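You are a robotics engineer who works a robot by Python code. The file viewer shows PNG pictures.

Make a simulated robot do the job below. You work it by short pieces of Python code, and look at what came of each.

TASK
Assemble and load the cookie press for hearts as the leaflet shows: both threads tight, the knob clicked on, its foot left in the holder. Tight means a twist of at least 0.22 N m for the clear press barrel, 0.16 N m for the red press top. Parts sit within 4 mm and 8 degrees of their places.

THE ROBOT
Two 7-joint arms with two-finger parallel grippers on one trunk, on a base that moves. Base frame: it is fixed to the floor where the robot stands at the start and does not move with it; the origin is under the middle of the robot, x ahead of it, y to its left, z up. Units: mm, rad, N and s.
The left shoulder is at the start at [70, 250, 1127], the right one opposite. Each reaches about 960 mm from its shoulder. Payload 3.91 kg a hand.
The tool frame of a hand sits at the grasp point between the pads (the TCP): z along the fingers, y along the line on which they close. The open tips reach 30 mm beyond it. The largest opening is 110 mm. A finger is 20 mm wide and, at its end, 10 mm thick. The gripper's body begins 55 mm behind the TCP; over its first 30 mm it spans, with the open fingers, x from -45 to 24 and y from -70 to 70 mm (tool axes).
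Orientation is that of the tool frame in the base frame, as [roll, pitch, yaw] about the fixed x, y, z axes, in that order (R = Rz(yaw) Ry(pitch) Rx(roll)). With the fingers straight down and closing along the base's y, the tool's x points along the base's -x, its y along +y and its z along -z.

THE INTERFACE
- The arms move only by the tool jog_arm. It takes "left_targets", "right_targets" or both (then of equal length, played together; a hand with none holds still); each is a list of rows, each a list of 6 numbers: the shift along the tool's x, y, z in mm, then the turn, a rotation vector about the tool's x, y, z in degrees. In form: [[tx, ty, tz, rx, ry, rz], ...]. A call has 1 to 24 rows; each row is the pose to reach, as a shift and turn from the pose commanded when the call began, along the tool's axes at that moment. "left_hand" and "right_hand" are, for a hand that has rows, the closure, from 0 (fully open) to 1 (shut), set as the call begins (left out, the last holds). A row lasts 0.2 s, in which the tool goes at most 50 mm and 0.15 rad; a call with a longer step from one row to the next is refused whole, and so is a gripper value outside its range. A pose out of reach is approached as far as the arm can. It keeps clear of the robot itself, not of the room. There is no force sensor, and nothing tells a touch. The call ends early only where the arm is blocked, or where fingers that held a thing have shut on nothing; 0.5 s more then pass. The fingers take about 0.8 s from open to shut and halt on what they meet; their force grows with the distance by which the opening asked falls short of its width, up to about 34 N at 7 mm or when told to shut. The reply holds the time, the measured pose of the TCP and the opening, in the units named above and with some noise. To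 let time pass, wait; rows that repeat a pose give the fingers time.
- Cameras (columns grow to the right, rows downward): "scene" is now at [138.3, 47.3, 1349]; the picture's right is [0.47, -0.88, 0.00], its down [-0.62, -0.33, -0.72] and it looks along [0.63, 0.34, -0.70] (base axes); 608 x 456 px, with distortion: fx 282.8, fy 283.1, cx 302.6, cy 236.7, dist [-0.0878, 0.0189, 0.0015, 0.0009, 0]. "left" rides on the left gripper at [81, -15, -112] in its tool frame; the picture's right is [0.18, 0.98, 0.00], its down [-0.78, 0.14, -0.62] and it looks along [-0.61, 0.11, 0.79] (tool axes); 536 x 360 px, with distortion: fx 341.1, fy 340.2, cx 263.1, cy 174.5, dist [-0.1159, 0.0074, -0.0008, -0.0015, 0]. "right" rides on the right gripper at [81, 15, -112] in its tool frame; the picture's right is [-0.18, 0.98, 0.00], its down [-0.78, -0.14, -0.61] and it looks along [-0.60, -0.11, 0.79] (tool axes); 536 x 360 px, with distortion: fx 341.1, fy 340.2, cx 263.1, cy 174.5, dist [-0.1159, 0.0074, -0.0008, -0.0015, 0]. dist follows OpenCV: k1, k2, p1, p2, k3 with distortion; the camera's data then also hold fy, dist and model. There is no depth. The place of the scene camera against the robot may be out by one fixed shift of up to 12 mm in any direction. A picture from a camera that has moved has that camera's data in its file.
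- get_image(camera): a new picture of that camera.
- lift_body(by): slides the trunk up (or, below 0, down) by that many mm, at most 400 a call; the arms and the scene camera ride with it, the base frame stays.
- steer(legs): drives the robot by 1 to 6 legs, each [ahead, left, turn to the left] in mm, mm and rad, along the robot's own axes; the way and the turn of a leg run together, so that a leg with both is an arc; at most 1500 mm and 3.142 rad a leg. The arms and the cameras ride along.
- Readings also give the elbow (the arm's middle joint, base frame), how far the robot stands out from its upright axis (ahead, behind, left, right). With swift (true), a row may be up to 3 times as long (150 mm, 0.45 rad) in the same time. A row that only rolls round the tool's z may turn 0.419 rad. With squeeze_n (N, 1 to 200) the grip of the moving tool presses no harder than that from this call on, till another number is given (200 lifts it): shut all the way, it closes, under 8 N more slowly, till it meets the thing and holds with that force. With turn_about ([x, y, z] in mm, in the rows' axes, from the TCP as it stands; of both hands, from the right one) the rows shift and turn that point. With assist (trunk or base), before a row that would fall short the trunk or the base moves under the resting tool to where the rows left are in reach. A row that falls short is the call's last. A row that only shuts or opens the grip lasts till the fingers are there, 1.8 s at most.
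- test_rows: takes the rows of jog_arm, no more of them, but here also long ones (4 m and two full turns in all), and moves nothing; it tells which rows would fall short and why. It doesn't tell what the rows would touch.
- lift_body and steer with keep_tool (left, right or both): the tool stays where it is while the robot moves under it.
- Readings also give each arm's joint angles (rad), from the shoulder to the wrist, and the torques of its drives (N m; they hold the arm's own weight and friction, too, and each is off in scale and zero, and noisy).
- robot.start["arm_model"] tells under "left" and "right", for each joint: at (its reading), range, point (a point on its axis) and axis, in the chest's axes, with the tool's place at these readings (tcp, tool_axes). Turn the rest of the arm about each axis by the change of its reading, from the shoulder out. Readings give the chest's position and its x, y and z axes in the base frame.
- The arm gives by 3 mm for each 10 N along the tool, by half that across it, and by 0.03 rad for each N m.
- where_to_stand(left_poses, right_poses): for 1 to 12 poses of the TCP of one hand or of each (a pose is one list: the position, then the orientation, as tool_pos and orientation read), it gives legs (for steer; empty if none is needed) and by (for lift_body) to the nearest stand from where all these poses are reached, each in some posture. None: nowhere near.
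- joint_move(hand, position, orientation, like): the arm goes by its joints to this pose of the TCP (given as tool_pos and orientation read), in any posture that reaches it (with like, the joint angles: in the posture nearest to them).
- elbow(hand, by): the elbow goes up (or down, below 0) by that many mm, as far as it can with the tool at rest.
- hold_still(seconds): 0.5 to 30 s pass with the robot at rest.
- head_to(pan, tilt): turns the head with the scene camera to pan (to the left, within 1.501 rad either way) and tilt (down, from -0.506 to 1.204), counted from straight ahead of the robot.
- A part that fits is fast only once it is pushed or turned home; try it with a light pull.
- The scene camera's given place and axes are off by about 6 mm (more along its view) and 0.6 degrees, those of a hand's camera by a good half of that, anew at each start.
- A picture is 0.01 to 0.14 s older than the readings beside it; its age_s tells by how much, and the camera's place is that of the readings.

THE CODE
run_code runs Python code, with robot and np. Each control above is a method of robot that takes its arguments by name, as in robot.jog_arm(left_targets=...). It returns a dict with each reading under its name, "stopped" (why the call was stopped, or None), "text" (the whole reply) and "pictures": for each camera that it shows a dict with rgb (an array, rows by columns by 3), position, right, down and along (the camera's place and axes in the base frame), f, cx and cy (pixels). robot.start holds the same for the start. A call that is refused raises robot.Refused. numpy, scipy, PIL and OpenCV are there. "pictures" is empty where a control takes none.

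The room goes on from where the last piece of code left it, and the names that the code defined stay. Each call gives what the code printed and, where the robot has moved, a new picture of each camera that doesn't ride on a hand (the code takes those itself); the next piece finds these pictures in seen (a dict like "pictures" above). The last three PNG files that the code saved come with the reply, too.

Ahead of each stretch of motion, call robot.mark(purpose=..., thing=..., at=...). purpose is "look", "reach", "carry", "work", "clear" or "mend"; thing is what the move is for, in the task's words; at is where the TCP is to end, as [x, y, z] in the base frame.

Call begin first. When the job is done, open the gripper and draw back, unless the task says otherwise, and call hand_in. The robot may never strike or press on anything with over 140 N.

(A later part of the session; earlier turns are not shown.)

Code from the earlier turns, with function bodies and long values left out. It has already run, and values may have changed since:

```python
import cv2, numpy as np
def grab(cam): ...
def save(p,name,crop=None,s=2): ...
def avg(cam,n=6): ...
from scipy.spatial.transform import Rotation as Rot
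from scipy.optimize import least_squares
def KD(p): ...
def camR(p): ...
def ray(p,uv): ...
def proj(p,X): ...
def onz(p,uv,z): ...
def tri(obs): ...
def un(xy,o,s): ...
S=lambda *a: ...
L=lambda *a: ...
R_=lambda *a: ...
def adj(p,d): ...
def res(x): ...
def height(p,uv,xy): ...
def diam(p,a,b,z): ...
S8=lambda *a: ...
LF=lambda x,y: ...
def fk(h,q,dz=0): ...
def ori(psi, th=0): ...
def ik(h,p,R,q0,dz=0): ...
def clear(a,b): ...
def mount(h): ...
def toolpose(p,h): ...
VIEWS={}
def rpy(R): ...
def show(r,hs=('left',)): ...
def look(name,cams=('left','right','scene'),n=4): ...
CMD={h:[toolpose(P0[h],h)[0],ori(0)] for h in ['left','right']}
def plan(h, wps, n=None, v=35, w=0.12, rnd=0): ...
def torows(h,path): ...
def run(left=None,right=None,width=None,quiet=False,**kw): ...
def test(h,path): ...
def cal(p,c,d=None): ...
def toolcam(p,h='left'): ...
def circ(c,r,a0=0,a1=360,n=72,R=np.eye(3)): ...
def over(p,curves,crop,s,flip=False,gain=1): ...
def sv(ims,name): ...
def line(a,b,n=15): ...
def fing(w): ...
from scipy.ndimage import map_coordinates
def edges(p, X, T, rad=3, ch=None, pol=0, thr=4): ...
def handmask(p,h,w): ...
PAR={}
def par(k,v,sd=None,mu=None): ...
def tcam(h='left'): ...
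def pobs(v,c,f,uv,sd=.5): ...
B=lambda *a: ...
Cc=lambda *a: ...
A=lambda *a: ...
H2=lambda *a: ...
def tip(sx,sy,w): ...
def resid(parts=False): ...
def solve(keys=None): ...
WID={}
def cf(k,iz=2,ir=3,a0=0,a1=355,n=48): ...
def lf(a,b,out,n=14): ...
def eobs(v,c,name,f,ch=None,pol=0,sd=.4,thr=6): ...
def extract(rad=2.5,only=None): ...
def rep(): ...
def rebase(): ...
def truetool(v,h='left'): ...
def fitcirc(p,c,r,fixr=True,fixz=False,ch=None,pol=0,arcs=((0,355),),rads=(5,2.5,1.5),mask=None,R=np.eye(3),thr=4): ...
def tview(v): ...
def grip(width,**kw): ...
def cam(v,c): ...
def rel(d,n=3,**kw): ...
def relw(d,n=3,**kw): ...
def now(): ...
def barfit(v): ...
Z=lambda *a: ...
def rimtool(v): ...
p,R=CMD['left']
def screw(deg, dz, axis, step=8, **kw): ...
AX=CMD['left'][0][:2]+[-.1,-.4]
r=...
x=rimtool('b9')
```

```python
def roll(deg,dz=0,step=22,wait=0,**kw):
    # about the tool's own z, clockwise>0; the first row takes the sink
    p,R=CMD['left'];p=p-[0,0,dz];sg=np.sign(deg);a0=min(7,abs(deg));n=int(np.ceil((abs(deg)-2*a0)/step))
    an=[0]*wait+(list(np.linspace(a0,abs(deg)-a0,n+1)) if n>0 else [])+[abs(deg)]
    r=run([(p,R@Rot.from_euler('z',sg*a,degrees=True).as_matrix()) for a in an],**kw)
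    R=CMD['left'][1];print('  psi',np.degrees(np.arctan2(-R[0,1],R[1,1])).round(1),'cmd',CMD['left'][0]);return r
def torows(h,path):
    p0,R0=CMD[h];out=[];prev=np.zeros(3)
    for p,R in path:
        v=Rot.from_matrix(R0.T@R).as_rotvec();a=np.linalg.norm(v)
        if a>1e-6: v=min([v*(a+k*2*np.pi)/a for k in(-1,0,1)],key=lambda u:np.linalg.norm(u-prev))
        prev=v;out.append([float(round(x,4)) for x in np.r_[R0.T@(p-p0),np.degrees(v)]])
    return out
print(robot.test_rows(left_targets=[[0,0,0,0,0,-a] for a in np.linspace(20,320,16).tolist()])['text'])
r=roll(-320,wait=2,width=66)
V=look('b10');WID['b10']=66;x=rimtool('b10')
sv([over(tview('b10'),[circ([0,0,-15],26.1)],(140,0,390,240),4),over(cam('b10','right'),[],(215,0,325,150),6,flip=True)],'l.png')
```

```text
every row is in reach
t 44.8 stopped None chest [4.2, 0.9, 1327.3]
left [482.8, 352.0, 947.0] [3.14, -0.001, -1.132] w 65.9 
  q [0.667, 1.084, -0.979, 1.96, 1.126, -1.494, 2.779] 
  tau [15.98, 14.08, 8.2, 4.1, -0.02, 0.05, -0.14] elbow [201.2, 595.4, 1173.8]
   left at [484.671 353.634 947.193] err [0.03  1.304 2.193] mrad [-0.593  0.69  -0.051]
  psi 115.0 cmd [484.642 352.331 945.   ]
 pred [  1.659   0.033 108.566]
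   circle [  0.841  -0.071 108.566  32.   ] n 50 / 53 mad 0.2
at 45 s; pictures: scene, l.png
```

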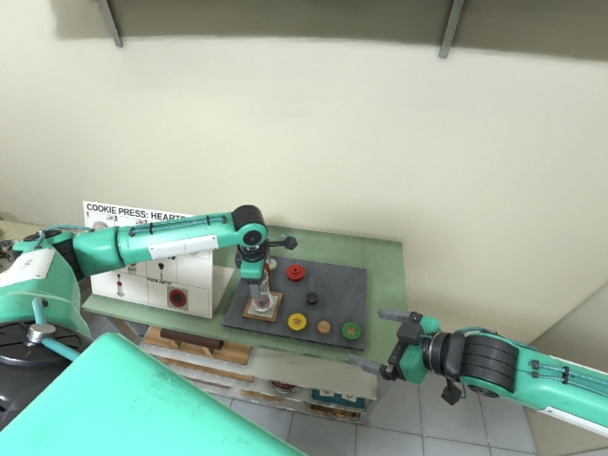

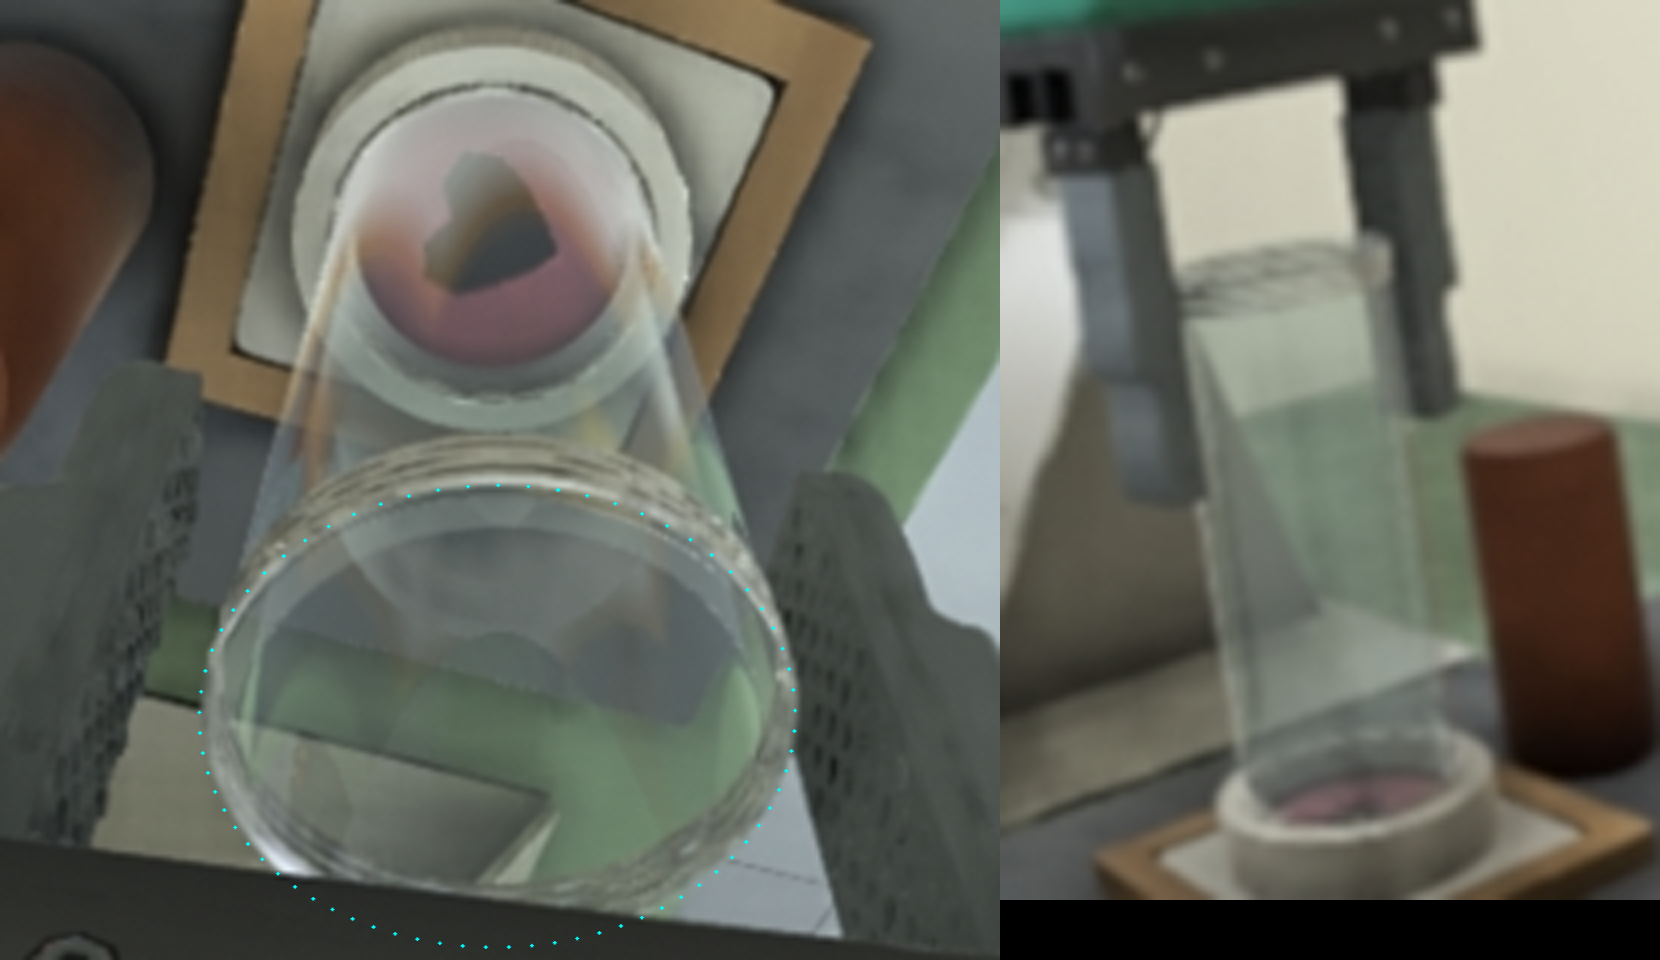

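```python
r=grip(0,squeeze_n=9)
for k in range(2):
    r=roll(160,dz=1.5 if k==0 else 1.1,step=15)
    if abs(r['left_joint torques'][6])>.25: break
V=look('b11');WID['b11']=50;x=rimtool('b11');barfit('b11')
sv([over(tview('b11'),[],(140,0,390,240),4),over(cam('b11','right'),[],(215,0,325,150),6,flip=True)],'l.png')
```

```text
t 46.4 stopped None chest [4.1, 0.8, 1327.3]
left [483.0, 351.9, 946.7] [3.14, -0.003, -1.132] w 50.7 
  q [0.667, 1.084, -0.979, 1.958, 1.126, -1.492, 2.779] 
  tau [15.95, 13.44, 8.6, 3.43, -0.1, 0.12, -0.09] elbow [201.2, 595.4, 1173.8]
   left at [484.911 353.577 946.799] err [0.27  1.246 1.799] mrad [-1.106 -0.565 -0.042]
t 49.2 stopped None chest [4.7, 1.1, 1326.9]
left [483.7, 351.4, 945.9] [-3.14, -0.002, 2.35] w 50.7 
  q [0.874, 1.126, -1.244, 1.953, 1.187, -1.391, 0.023] 
  tau [14.89, 12.87, 6.75, 2.66, -0.08, -0.58, -0.06] elbow [219.2, 601.8, 1214.3]
   left at [485.164 352.546 944.159] err [0.522 0.215 0.659] mrad [-2.342  3.736 -6.094]
  psi -45.0 cmd [484.642 352.331 943.5  ]
t 51.9 stopped None chest [4.6, 1.2, 1327.9]
left [484.7, 350.6, 944.8] [3.136, 0.001, -0.442] w 50.7 
  q [1.047, 1.143, -1.459, 1.955, 1.229, -1.311, -2.742] 
  tau [15.74, 9.97, 7.74, 2.12, -0.29, 0.13, -0.09] elbow [229.4, 607.1, 1236.1]
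   left at [486.142 352.024 942.898] err [ 1.501 -0.307  0.498] mrad [-5.064  2.563 -7.299]
  psi 155.0 cmd [484.642 352.331 942.4  ]
 pred [ -0.934  -0.06  105.32 ]
   circle [  0.422  -0.071 105.32   32.   ] n 50 / 53 mad 0.12
   circle [ -1.379   0.281 111.     26.371] n 45 / 89 mad 0.13
   circle [-1.322  0.789 -4.    26.1  ] n 18 / 31 mad 0.42
at 52 s; pictures: scene, l.png
```

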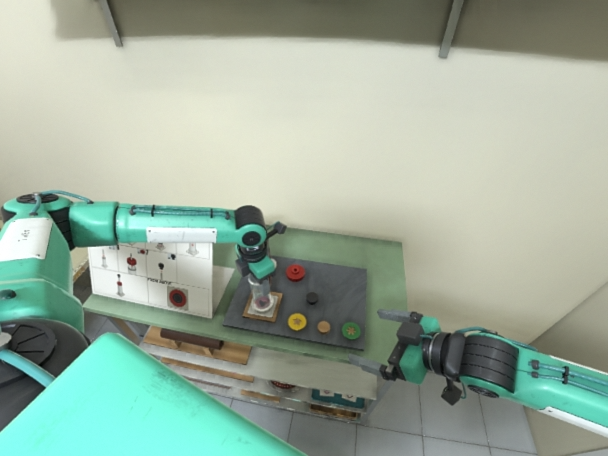

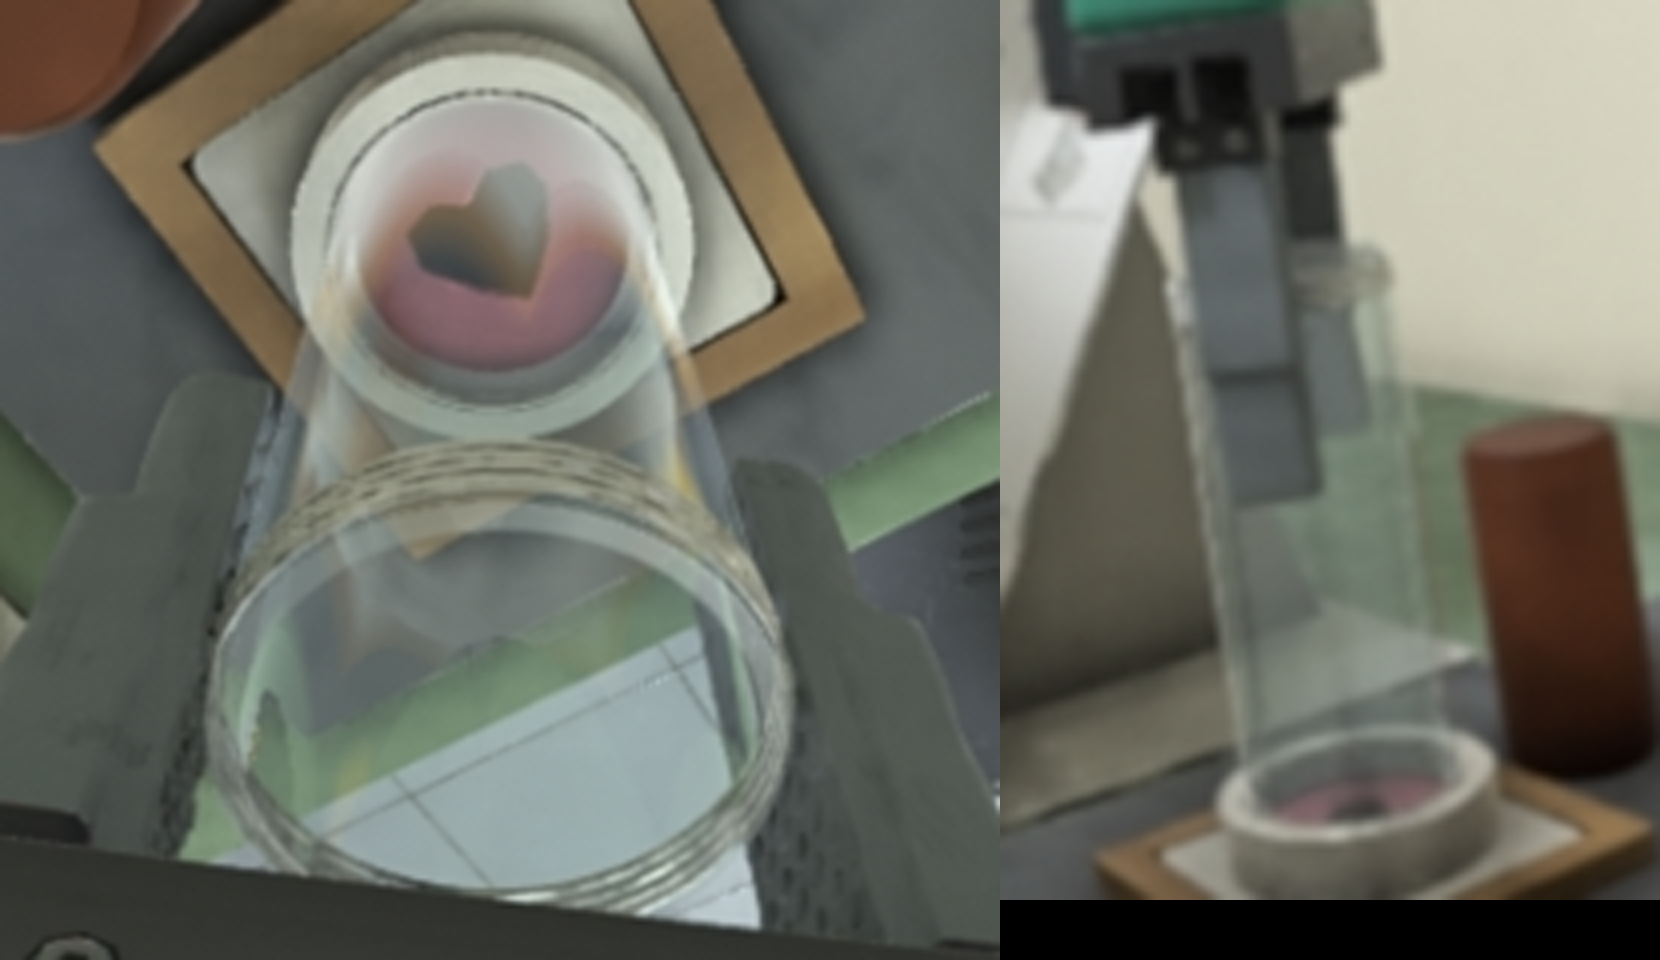

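```python
r=roll(-320,wait=2,width=66)
V=look('b12');WID['b12']=66;x=rimtool('b12')
def shift(a,b,box,cam_='right'):
    A_=cv2.cvtColor(VIEWS[a][cam_]['rgb'],cv2.COLOR_RGB2GRAY).astype(float);B_=cv2.cvtColor(VIEWS[b][cam_]['rgb'],cv2.COLOR_RGB2GRAY).astype(float)
    yy,xx=np.mgrid[box[1]:box[3],box[0]:box[2]]
    f=lambda s:(map_coordinates(B_,[yy+s[1],xx+s[0]],order=3)*s[2]+s[3]-A_[yy,xx]).ravel()
    return least_squares(f,[0,-.5,1,0],diff_step=1e-3).x[:2]
cv=[circ([484.6,351.5,z],26.1,n=24) for z in(960,)]
sv([over(cam(v,'right'),cv,(240,75,310,125),8,flip=True) for v in['b7','b10','b12']],'r.png')
r=grip(0,squeeze_n=9)
for k in range(2):
    r=roll(160,dz=1.5 if k==0 else 1.1,step=15)
    if abs(r['left_joint torques'][6]+.08)>.15: break
V=look('b13');WID['b13']=50;x=rimtool('b13')
sv([over(tview(v),[],(170,0,360,240),4) for v in['b12','b13']],'l.png')
```

```text
t 56.1 stopped None chest [4.9, 1.5, 1328.3]
left [483.5, 351.1, 944.0] [3.137, -0.001, -1.132] w 65.4 
  q [0.66, 1.077, -0.977, 1.953, 1.122, -1.492, 2.779] 
  tau [16.17, 14.02, 8.45, 4.15, -0.09, 0.13, -0.06] elbow [203.1, 593.9, 1173.0]
   left at [485.317 352.859 942.169] err [ 0.675  0.529 -0.231] mrad [-1.567  5.712  1.329]
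  psi 115.0 cmd [484.642 352.331 942.4  ]
 pred [  0.747  -0.225 104.553]
   circle [  0.452  -0.769 104.553  32.   ] n 52 / 53 mad 0.13
t 57.5 stopped None chest [4.8, 1.4, 1328.3]
left [484.9, 351.9, 943.1] [3.139, -0.001, -1.132] w 50.5 
  q [0.66, 1.079, -0.977, 1.953, 1.122, -1.491, 2.777] 
  tau [16.53, 13.73, 8.53, 3.58, -0.12, 0.06, -0.12] elbow [203.6, 593.5, 1172.6]
   left at [484.304 354.113 943.092] err [-0.337  1.783  0.692] mrad [-0.825  0.984  1.946]
t 60.3 stopped None chest [4.9, 1.1, 1327.6]
left [484.0, 350.9, 940.7] [-3.139, 0.005, 2.353] w 50.5 
  q [0.871, 1.127, -1.248, 1.953, 1.185, -1.381, 0.026] 
  tau [14.59, 12.12, 7.26, 2.56, 0.01, -0.73, -0.1] elbow [221.3, 606.2, 1211.7]
   left at [485.803 351.967 941.956] err [ 1.162 -0.364  1.056] mrad [-4.983  1.171 -2.873]
  psi -45.0 cmd [484.642 352.331 940.9  ]
t 63.0 stopped None chest [4.4, 1.1, 1328.0]
left [483.2, 352.7, 942.4] [3.141, -0.002, -0.442] w 50.5 
  q [1.037, 1.141, -1.456, 1.953, 1.22, -1.309, -2.738] 
  tau [17.02, 9.25, 7.68, 1.65, -0.36, -0.05, -0.05] elbow [230.6, 602.7, 1234.7]
   left at [483.255 352.6   939.747] err [-1.386  0.269 -0.053] mrad [-1.825 -0.184 -7.484]
  psi 155.0 cmd [484.642 352.331 939.8  ]
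 pred [  1.508   0.643 102.545]
   circle [  0.834  -0.036 102.545  32.   ] n 51 / 53 mad 0.14
at 63 s; pictures: scene, r.png, l.png
```

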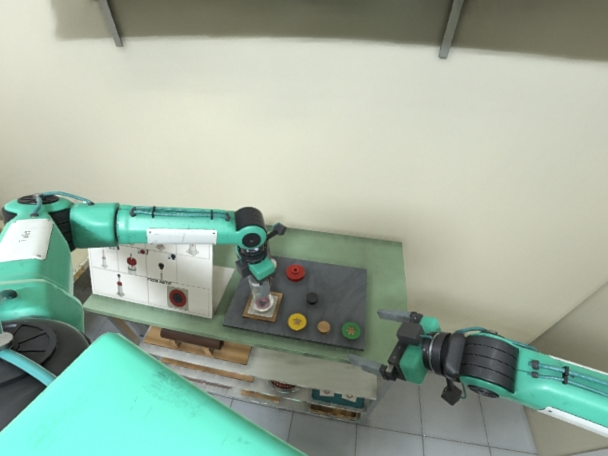

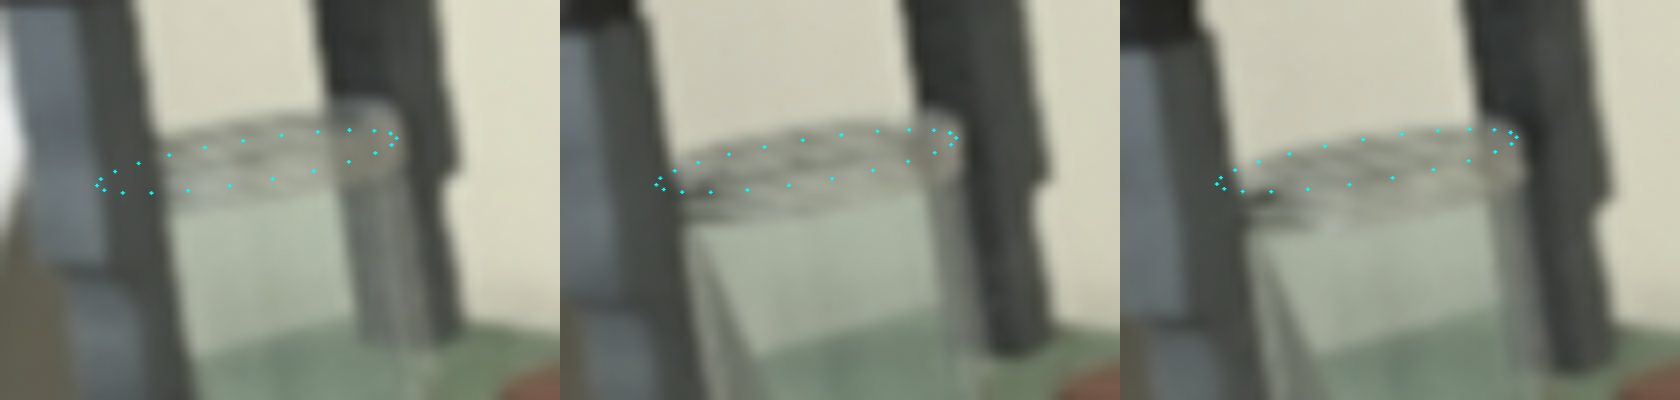

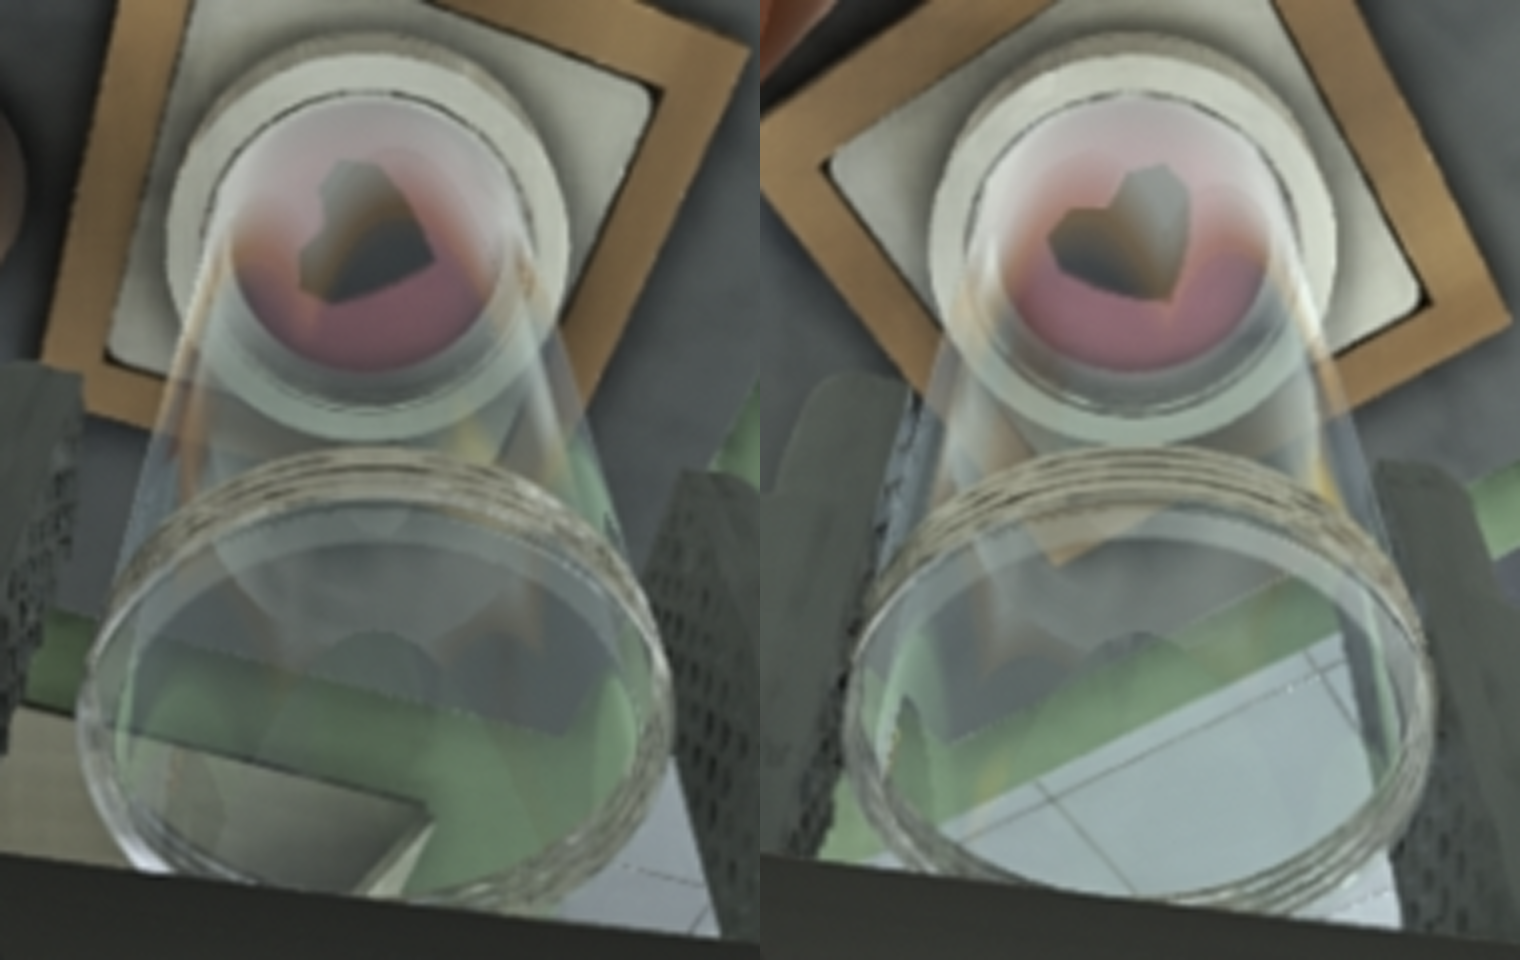

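```python
def stroke(a,b):
    r=roll(-320,wait=2,width=66)
    V=look(a);WID[a]=66;x=rimtool(a)
    r=grip(0,squeeze_n=9)
    for k in range(2):
        r=roll(160,dz=1.1 if k==0 else .8,step=15)
        if abs(r['left_joint torques'][6]+.08)>.15: break
    V=look(b);WID[b]=50;x=rimtool(b)
    sv([over(tview(v),[],(170,0,360,240),4) for v in[a,b]],'l.png')
stroke('b14','b15')
sv([over(cam(v,'right'),cv,(240,75,310,125),8,flip=True) for v in['b10','b12','b14']],'r.png')
for a,b in[('b7','b10'),('b10','b12'),('b12','b14')]: print(shift(a,b,(271,94,286,114)))
```

```text
t 67.3 stopped None chest [5.0, 1.4, 1327.7]
left [484.3, 352.2, 941.1] [3.139, -0.003, -1.131] w 65.7 
  q [0.675, 1.086, -1.004, 1.951, 1.124, -1.473, 2.782] 
  tau [16.57, 12.48, 8.7, 3.75, 0.0, 0.15, -0.08] elbow [205.6, 596.7, 1178.0]
   left at [484.187 353.548 939.541] err [-0.455  1.217 -0.259] mrad [-3.16   1.101  2.014]
  psi 115.0 cmd [484.642 352.331 939.8  ]
 pred [  1.278   0.378 101.794]
   circle [  1.109  -0.082 101.794  32.   ] n 51 / 53 mad 0.15
t 68.6 stopped None chest [4.8, 1.5, 1327.7]
left [484.5, 352.0, 941.1] [3.14, 0.004, -1.132] w 50.4 
  q [0.677, 1.08, -1.004, 1.95, 1.121, -1.482, 2.786] 
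  tau [16.25, 12.48, 8.54, 4.22, -0.08, 0.11, -0.07] elbow [205.0, 592.3, 1175.3]
   left at [485.37  352.962 939.919] err [0.729 0.631 0.119] mrad [3.859 1.237 3.517]
t 71.4 stopped None chest [4.7, 0.6, 1327.3]
left [483.8, 352.7, 940.7] [-3.138, -0.002, 2.362] w 50.7 
  q [0.862, 1.122, -1.244, 1.948, 1.178, -1.382, 0.031] 
  tau [15.54, 11.59, 7.28, 2.07, -0.26, -0.18, -0.35] elbow [220.8, 600.6, 1207.8]
   left at [483.872 352.874 939.876] err [-0.769  0.543  1.176] mrad [-1.938  3.173  5.505]
  psi -45.0 cmd [484.642 352.331 938.7  ]
 pred [ -1.534  -0.387 101.758]
   circle [ -1.096  -0.031 101.758  32.   ] n 50 / 53 mad 0.13
[-0.052 -1.136]
[-1.421 -0.921]
[-0.515 -1.239]
at 71 s; pictures: scene, l.png, r.png
```

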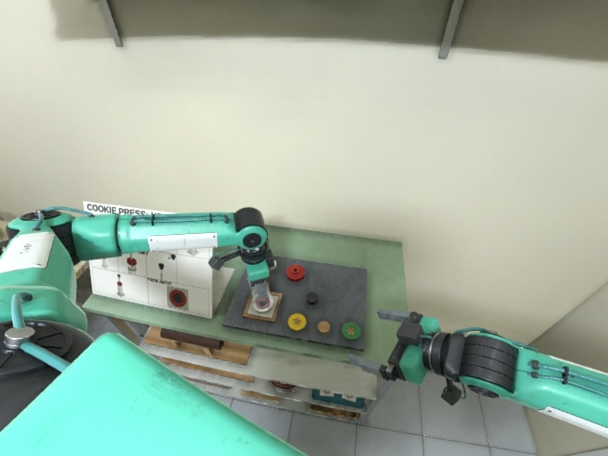

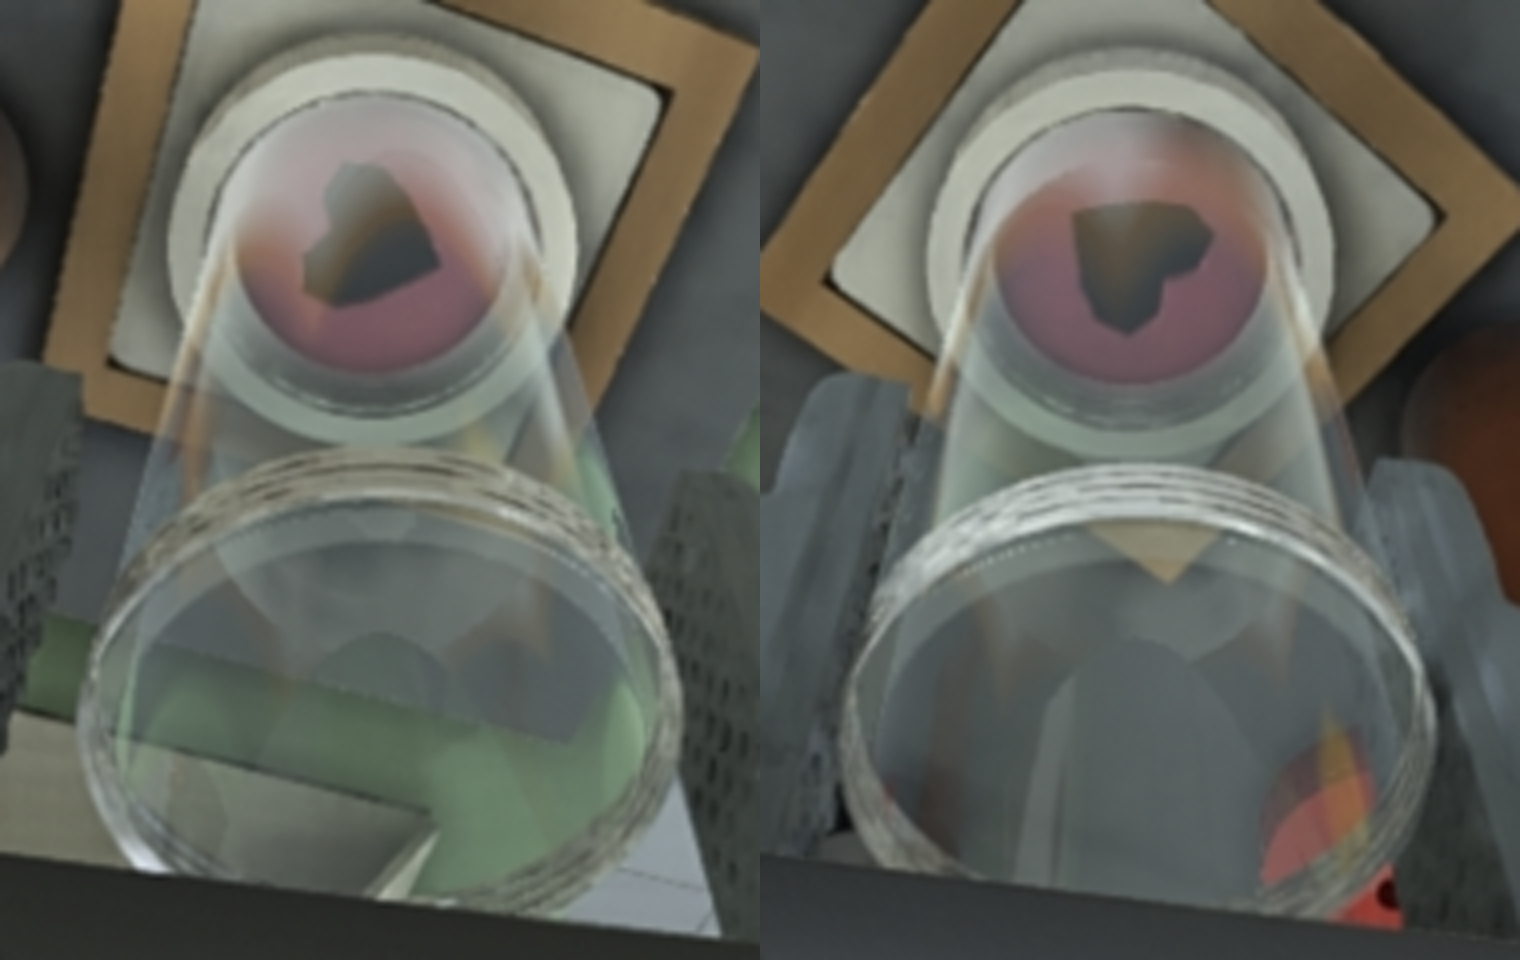

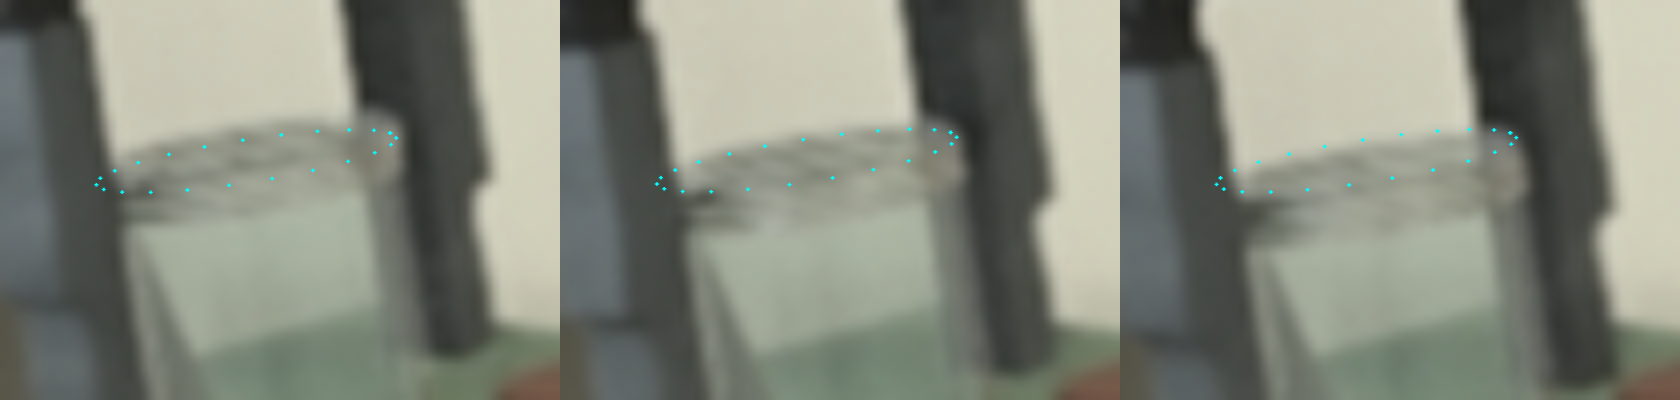

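```python
r=roll(12,step=6,wait=2,width=0,squeeze_n=16)
V=look('b16');WID['b16']=50
cv=[circ([485.3,349.8,961-115],25.3,n=30),circ([485.3,349.8,961+13],25.3,n=30)]
sv([over(cam('b5','right'),c_,(232,0,302,45),12,flip=True,gain=1.4) for c_ in(cv,[])],'a.png')
cv=[circ(np.r_[PAR['cap'][:2],815],29.9,n=36),circ(np.r_[PAR['dough'][:2],815],21,n=24),circ(np.r_[PAR['pist'][:2],815],22,n=24),[np.r_[PAR[k][:2],815] for k in['hFR','hNL']]]
sv(over(cam('v1','right'),cv,(130,0,320,60),8,flip=True,gain=1.6),'b.png')
```

```text
t 72.5 stopped None chest [4.6, 0.7, 1327.2]
left [484.0, 352.3, 940.6] [-3.14, -0.007, 2.156] w 50.1 
  q [0.873, 1.121, -1.257, 1.948, 1.178, -1.384, -0.169] 
  tau [15.35, 11.31, 7.72, 2.66, -0.15, 0.02, -0.58] elbow [220.3, 601.3, 1211.3]
   left at [483.668 352.38  938.984] err [-0.974  0.049  0.284] mrad [3.392 3.786 7.538]
  psi -57.0 cmd [484.642 352.331 938.7  ]
at 73 s; pictures: scene, a.png, b.png
```

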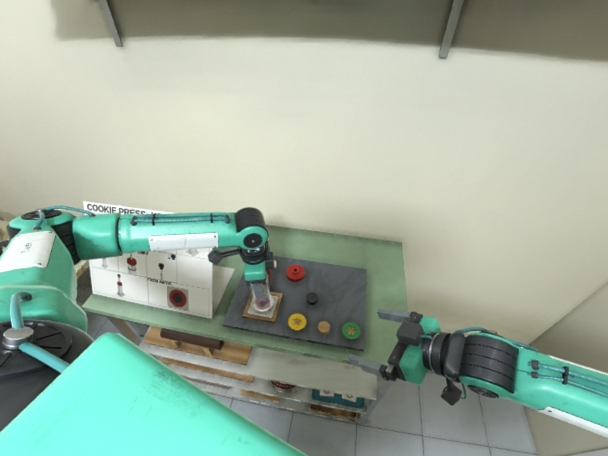

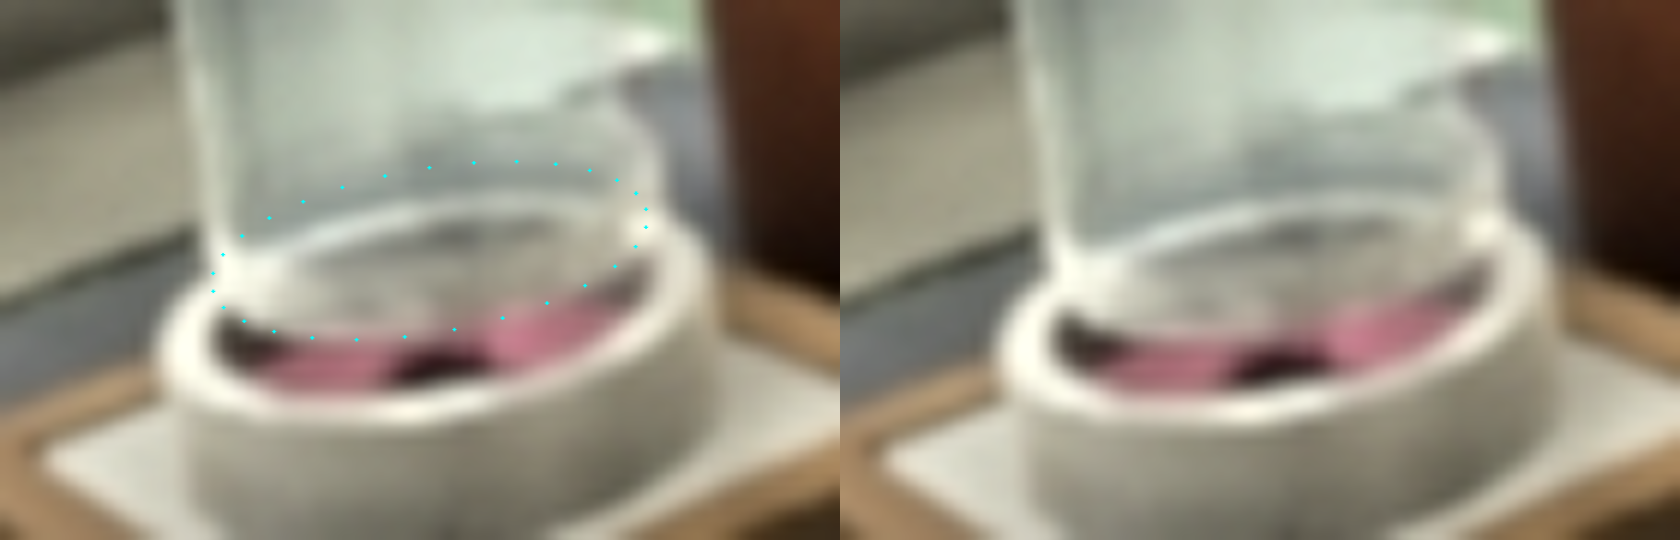

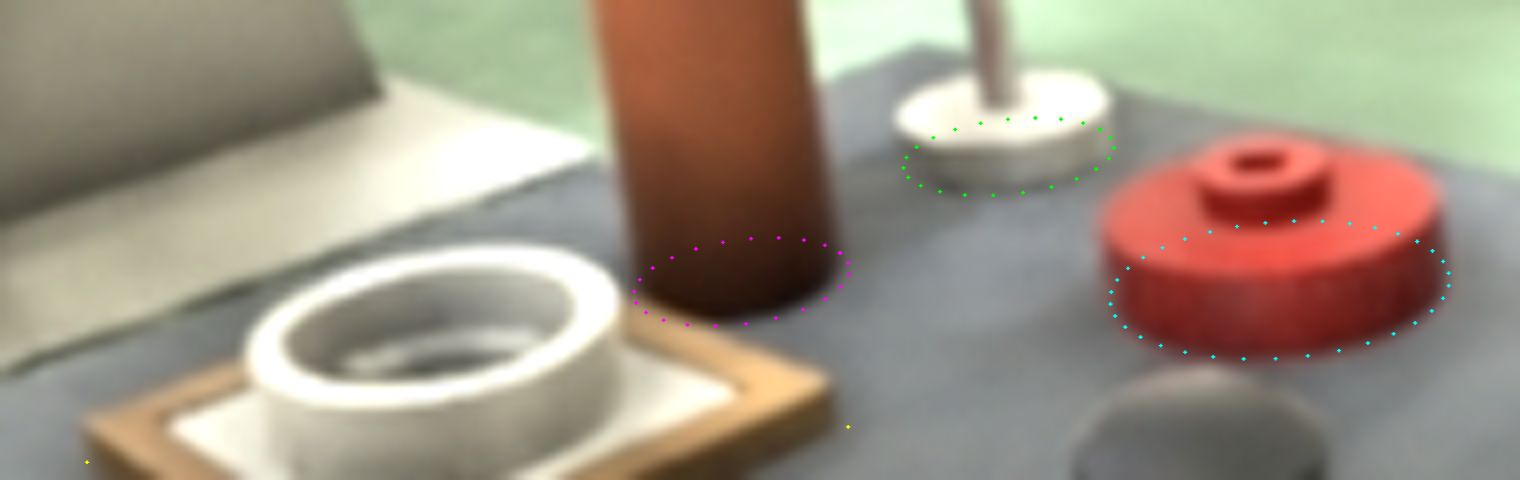

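```python
robot.mark(purpose='clear',thing='clear press barrel',at=[486,352,1000])
p,R=CMD['left']
r=run([(p,R)]*2+plan('left',[((486,352,1000),ori(-45))],n=4),width=66)
V=look('d0');WID['d0']=66
cv=[circ([484.6,351.5,958],25.3,n=48),circ([484.6,351.5,958],22.5,n=48),circ(PAR['dough'],19.3,n=30),circ(PAR['rim'],32,n=30)]
sv(over(cam('d0','left'),cv,(170,0,440,200),5),'l.png')
sv(over(cam('d0','right'),cv[:1],(170,0,330,150),7,flip=True),'r.png')
```

```text
t 74.5 stopped None chest [3.4, 0.8, 1326.0]
left [484.2, 350.6, 1001.1] [3.141, 0.006, 2.353] w 66.1 
  q [0.96, 1.162, -1.216, 2.025, 1.264, -1.477, 0.044] 
  tau [15.93, 10.13, 8.68, 2.39, 0.04, 0.14, -0.11] elbow [218.5, 611.2, 1231.4]
   left at [ 484.617  350.101 1000.99 ] err [-1.383 -1.899  0.99 ] mrad [-2.18  -5.699 -4.036]
at 74 s; pictures: scene, l.png, r.png
```

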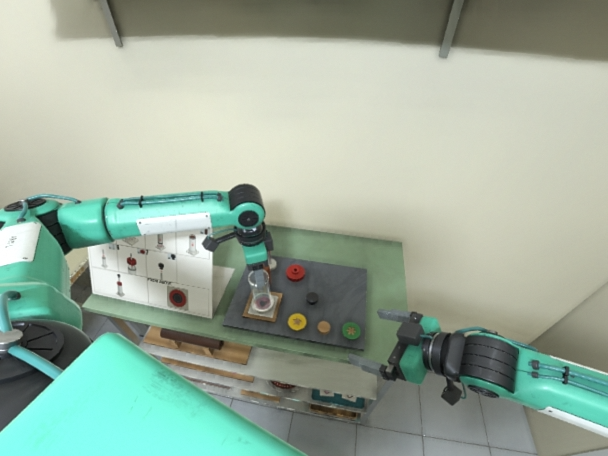

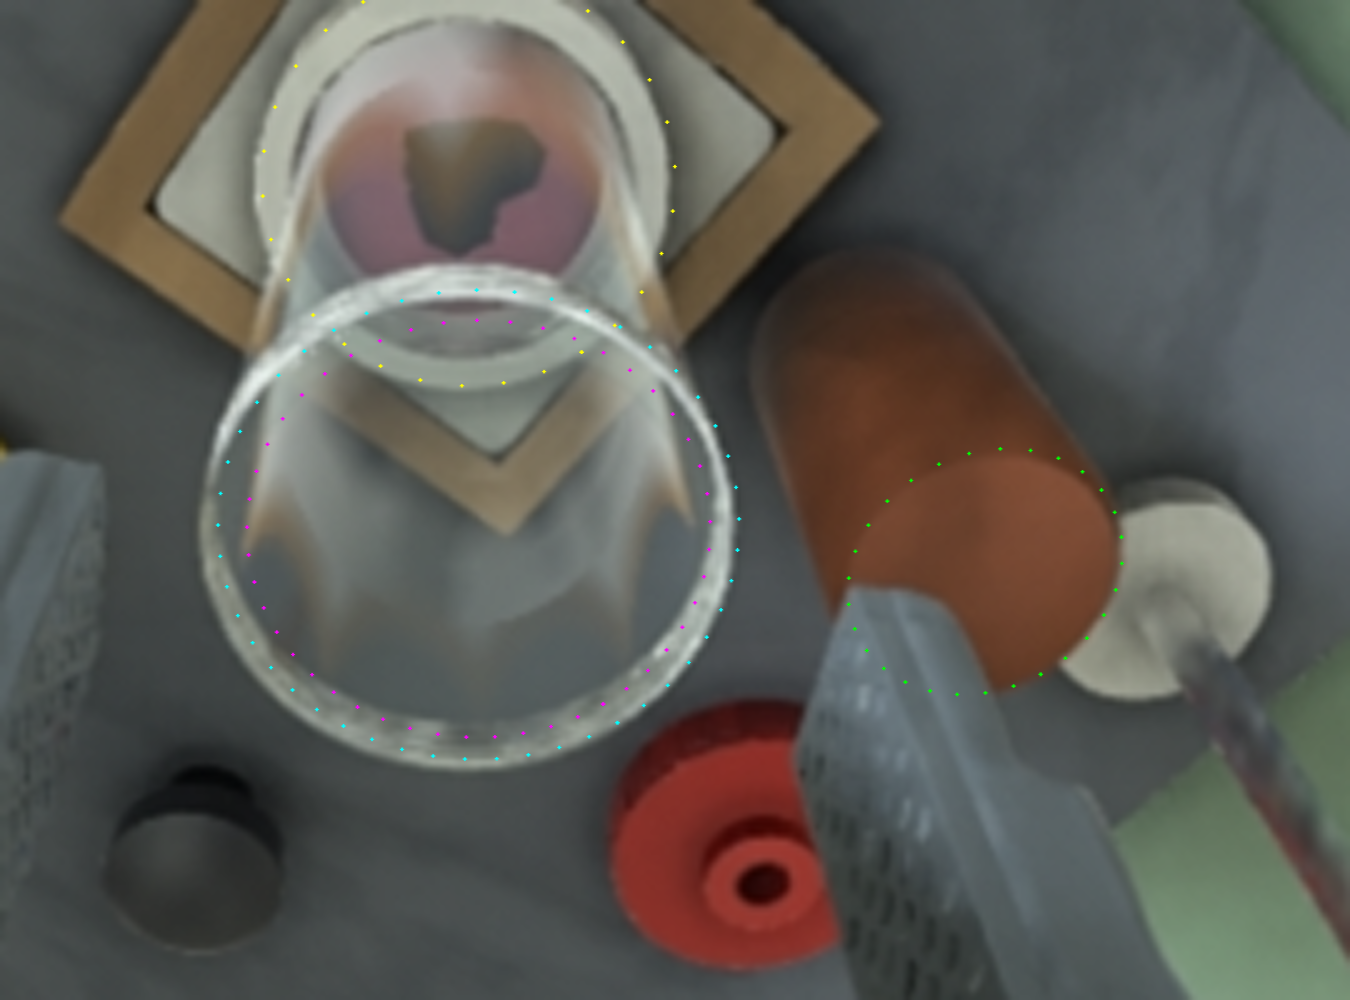

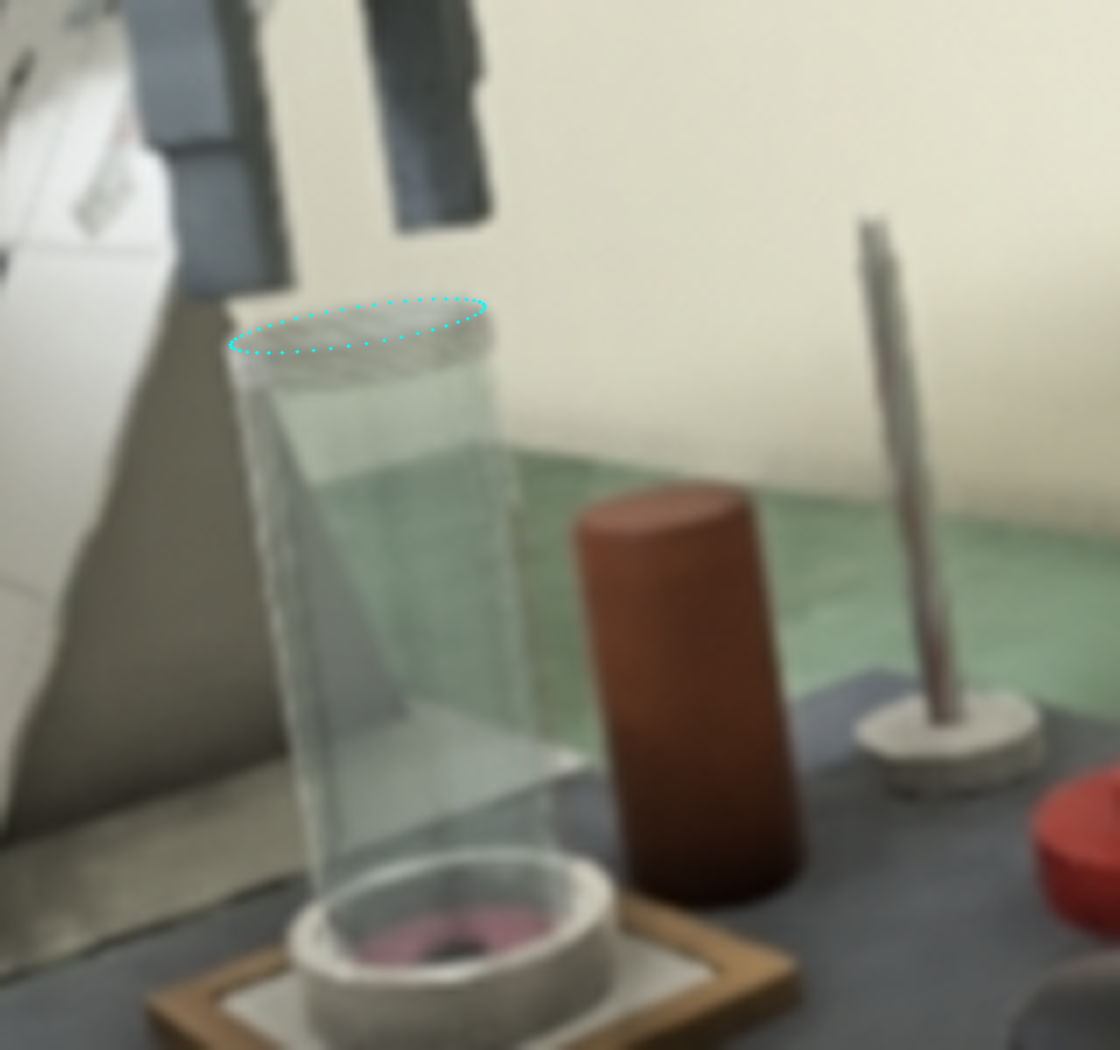

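```python
pts=[]
for a,b in [((1197,527),(1298,735)),((886,492),(641,795)),((901,779),(760,1204)),((746,607),(404,1022)),((1040,297),(905,413)),((735,265),(202,463))]:
    pts.append(tri([(cam('start','scene'),S8(*a)),(cam('start','left'),LF(*b))])[0])
pts+=[onz(cam('start','scene'),S8(1230,1137),808),onz(cam('start','scene'),S8(135,932),808)]
pts=np.array(pts);c=pts.mean(0);n=np.linalg.svd(pts-c)[2][2];n*=np.sign(n[2]);print(n,(pts-c)@n)
ex=np.cross([0,0,1],n);ex/=np.linalg.norm(ex);ey=np.cross(n,ex)
o=pts[4];gx,gy=np.meshgrid(np.arange(-30,30,.07),np.arange(12,-66,-.07))
X=o+gx[...,None]*ex+gy[...,None]*ey
ims=[]
for v in['start','lifted']:
    uv=proj(cam(v,'left'),X.reshape(-1,3)).reshape(*gx.shape,2).astype(np.float32)
    im=cv2.remap(VIEWS[v]['left']['rgb'],uv[...,0],uv[...,1],cv2.INTER_CUBIC);ims.append(np.clip((im.astype(float)-110)*2,0,255).astype(np.uint8))
sv(ims,'a.png')
```

```text
[-0.819 -0.238  0.521] [-0.035 -0.592 -2.917 -0.202  2.12  -0.395  1.145  0.877]
at 74 s; pictures: a.png
```

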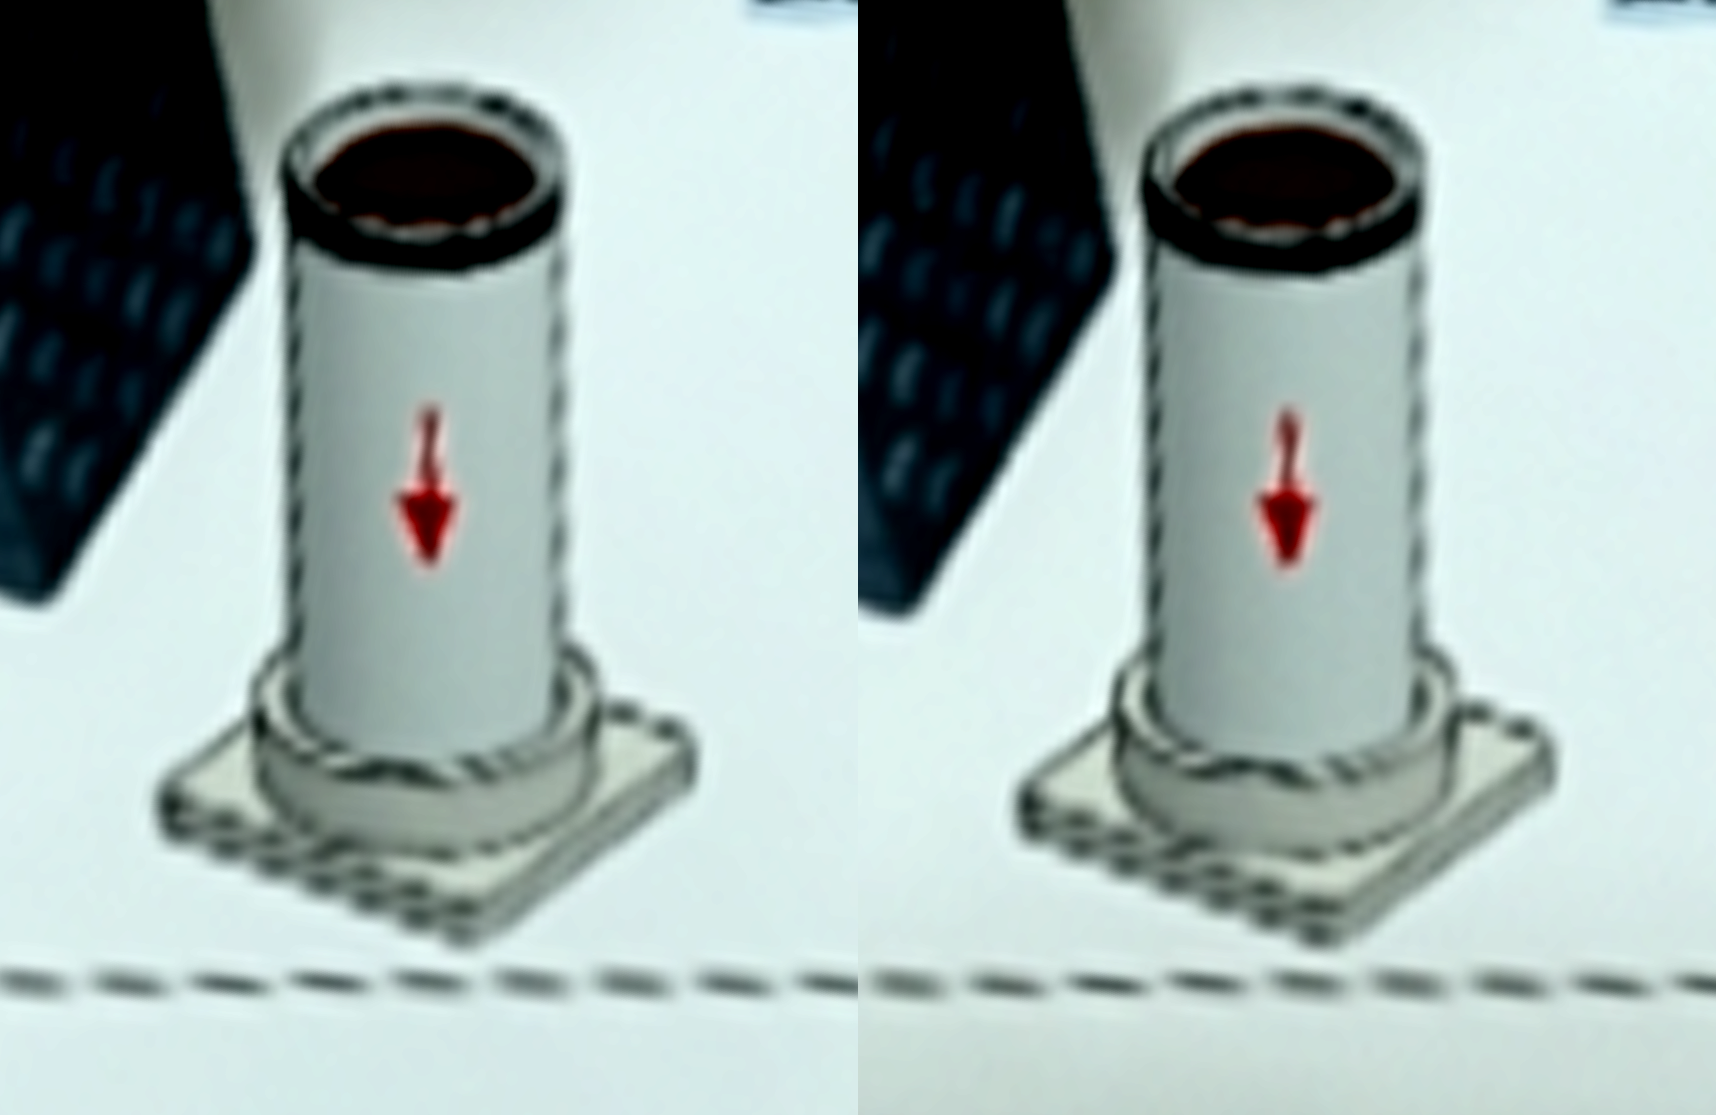

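```python
Z4=lambda x,y:un((x%760,y),(170,0),4)
o=[('v8',un((684,378),(110,20),5)),('b7',Z4(437,247)),('b8',Z4(1156,161)),('b9',Z4(413,286)),('b14',Z4(440,267)),('b15',Z4(1072,210)),('b13',Z4(1174,303))]
print(tri([(cam(v,'left'),uv) for v,uv in o]))
print(tri([(cam(v,'left'),uv) for v,uv in o[-3:]]))
sv([over(tview(v),[],(205,5,325,125),7,gain=1.2) for v in['b7','b16']],'a.png')
cv=[circ([484.6,351.5,825.3],25.3,n=24)]
sv([over(cam(v,'right'),cv if v=='d0' else [],(236,0,296,42),9,flip=True,gain=1.3) for v in['b7','b10','d0']],'b.png')
sv([over(tview('v8'),[],(180,40,345,190),8,gain=1.2)],'c.png')
```

```text
(array([473.208, 347.994, 827.794]), [array([0.999, 0.852]), array([0.316, 1.446]), array([ 1.066, -1.326]), array([-0.687, -0.384]), array([ 0.977, -1.093]), array([-0.128,  1.251]), array([-0.232, -0.77 ])])
(array([472.845, 348.491, 827.743]), [array([ 0.963, -0.217]), array([0.168, 0.341]), array([-0.819, -0.113])])
at 74 s; pictures: a.png, b.png, c.png
```

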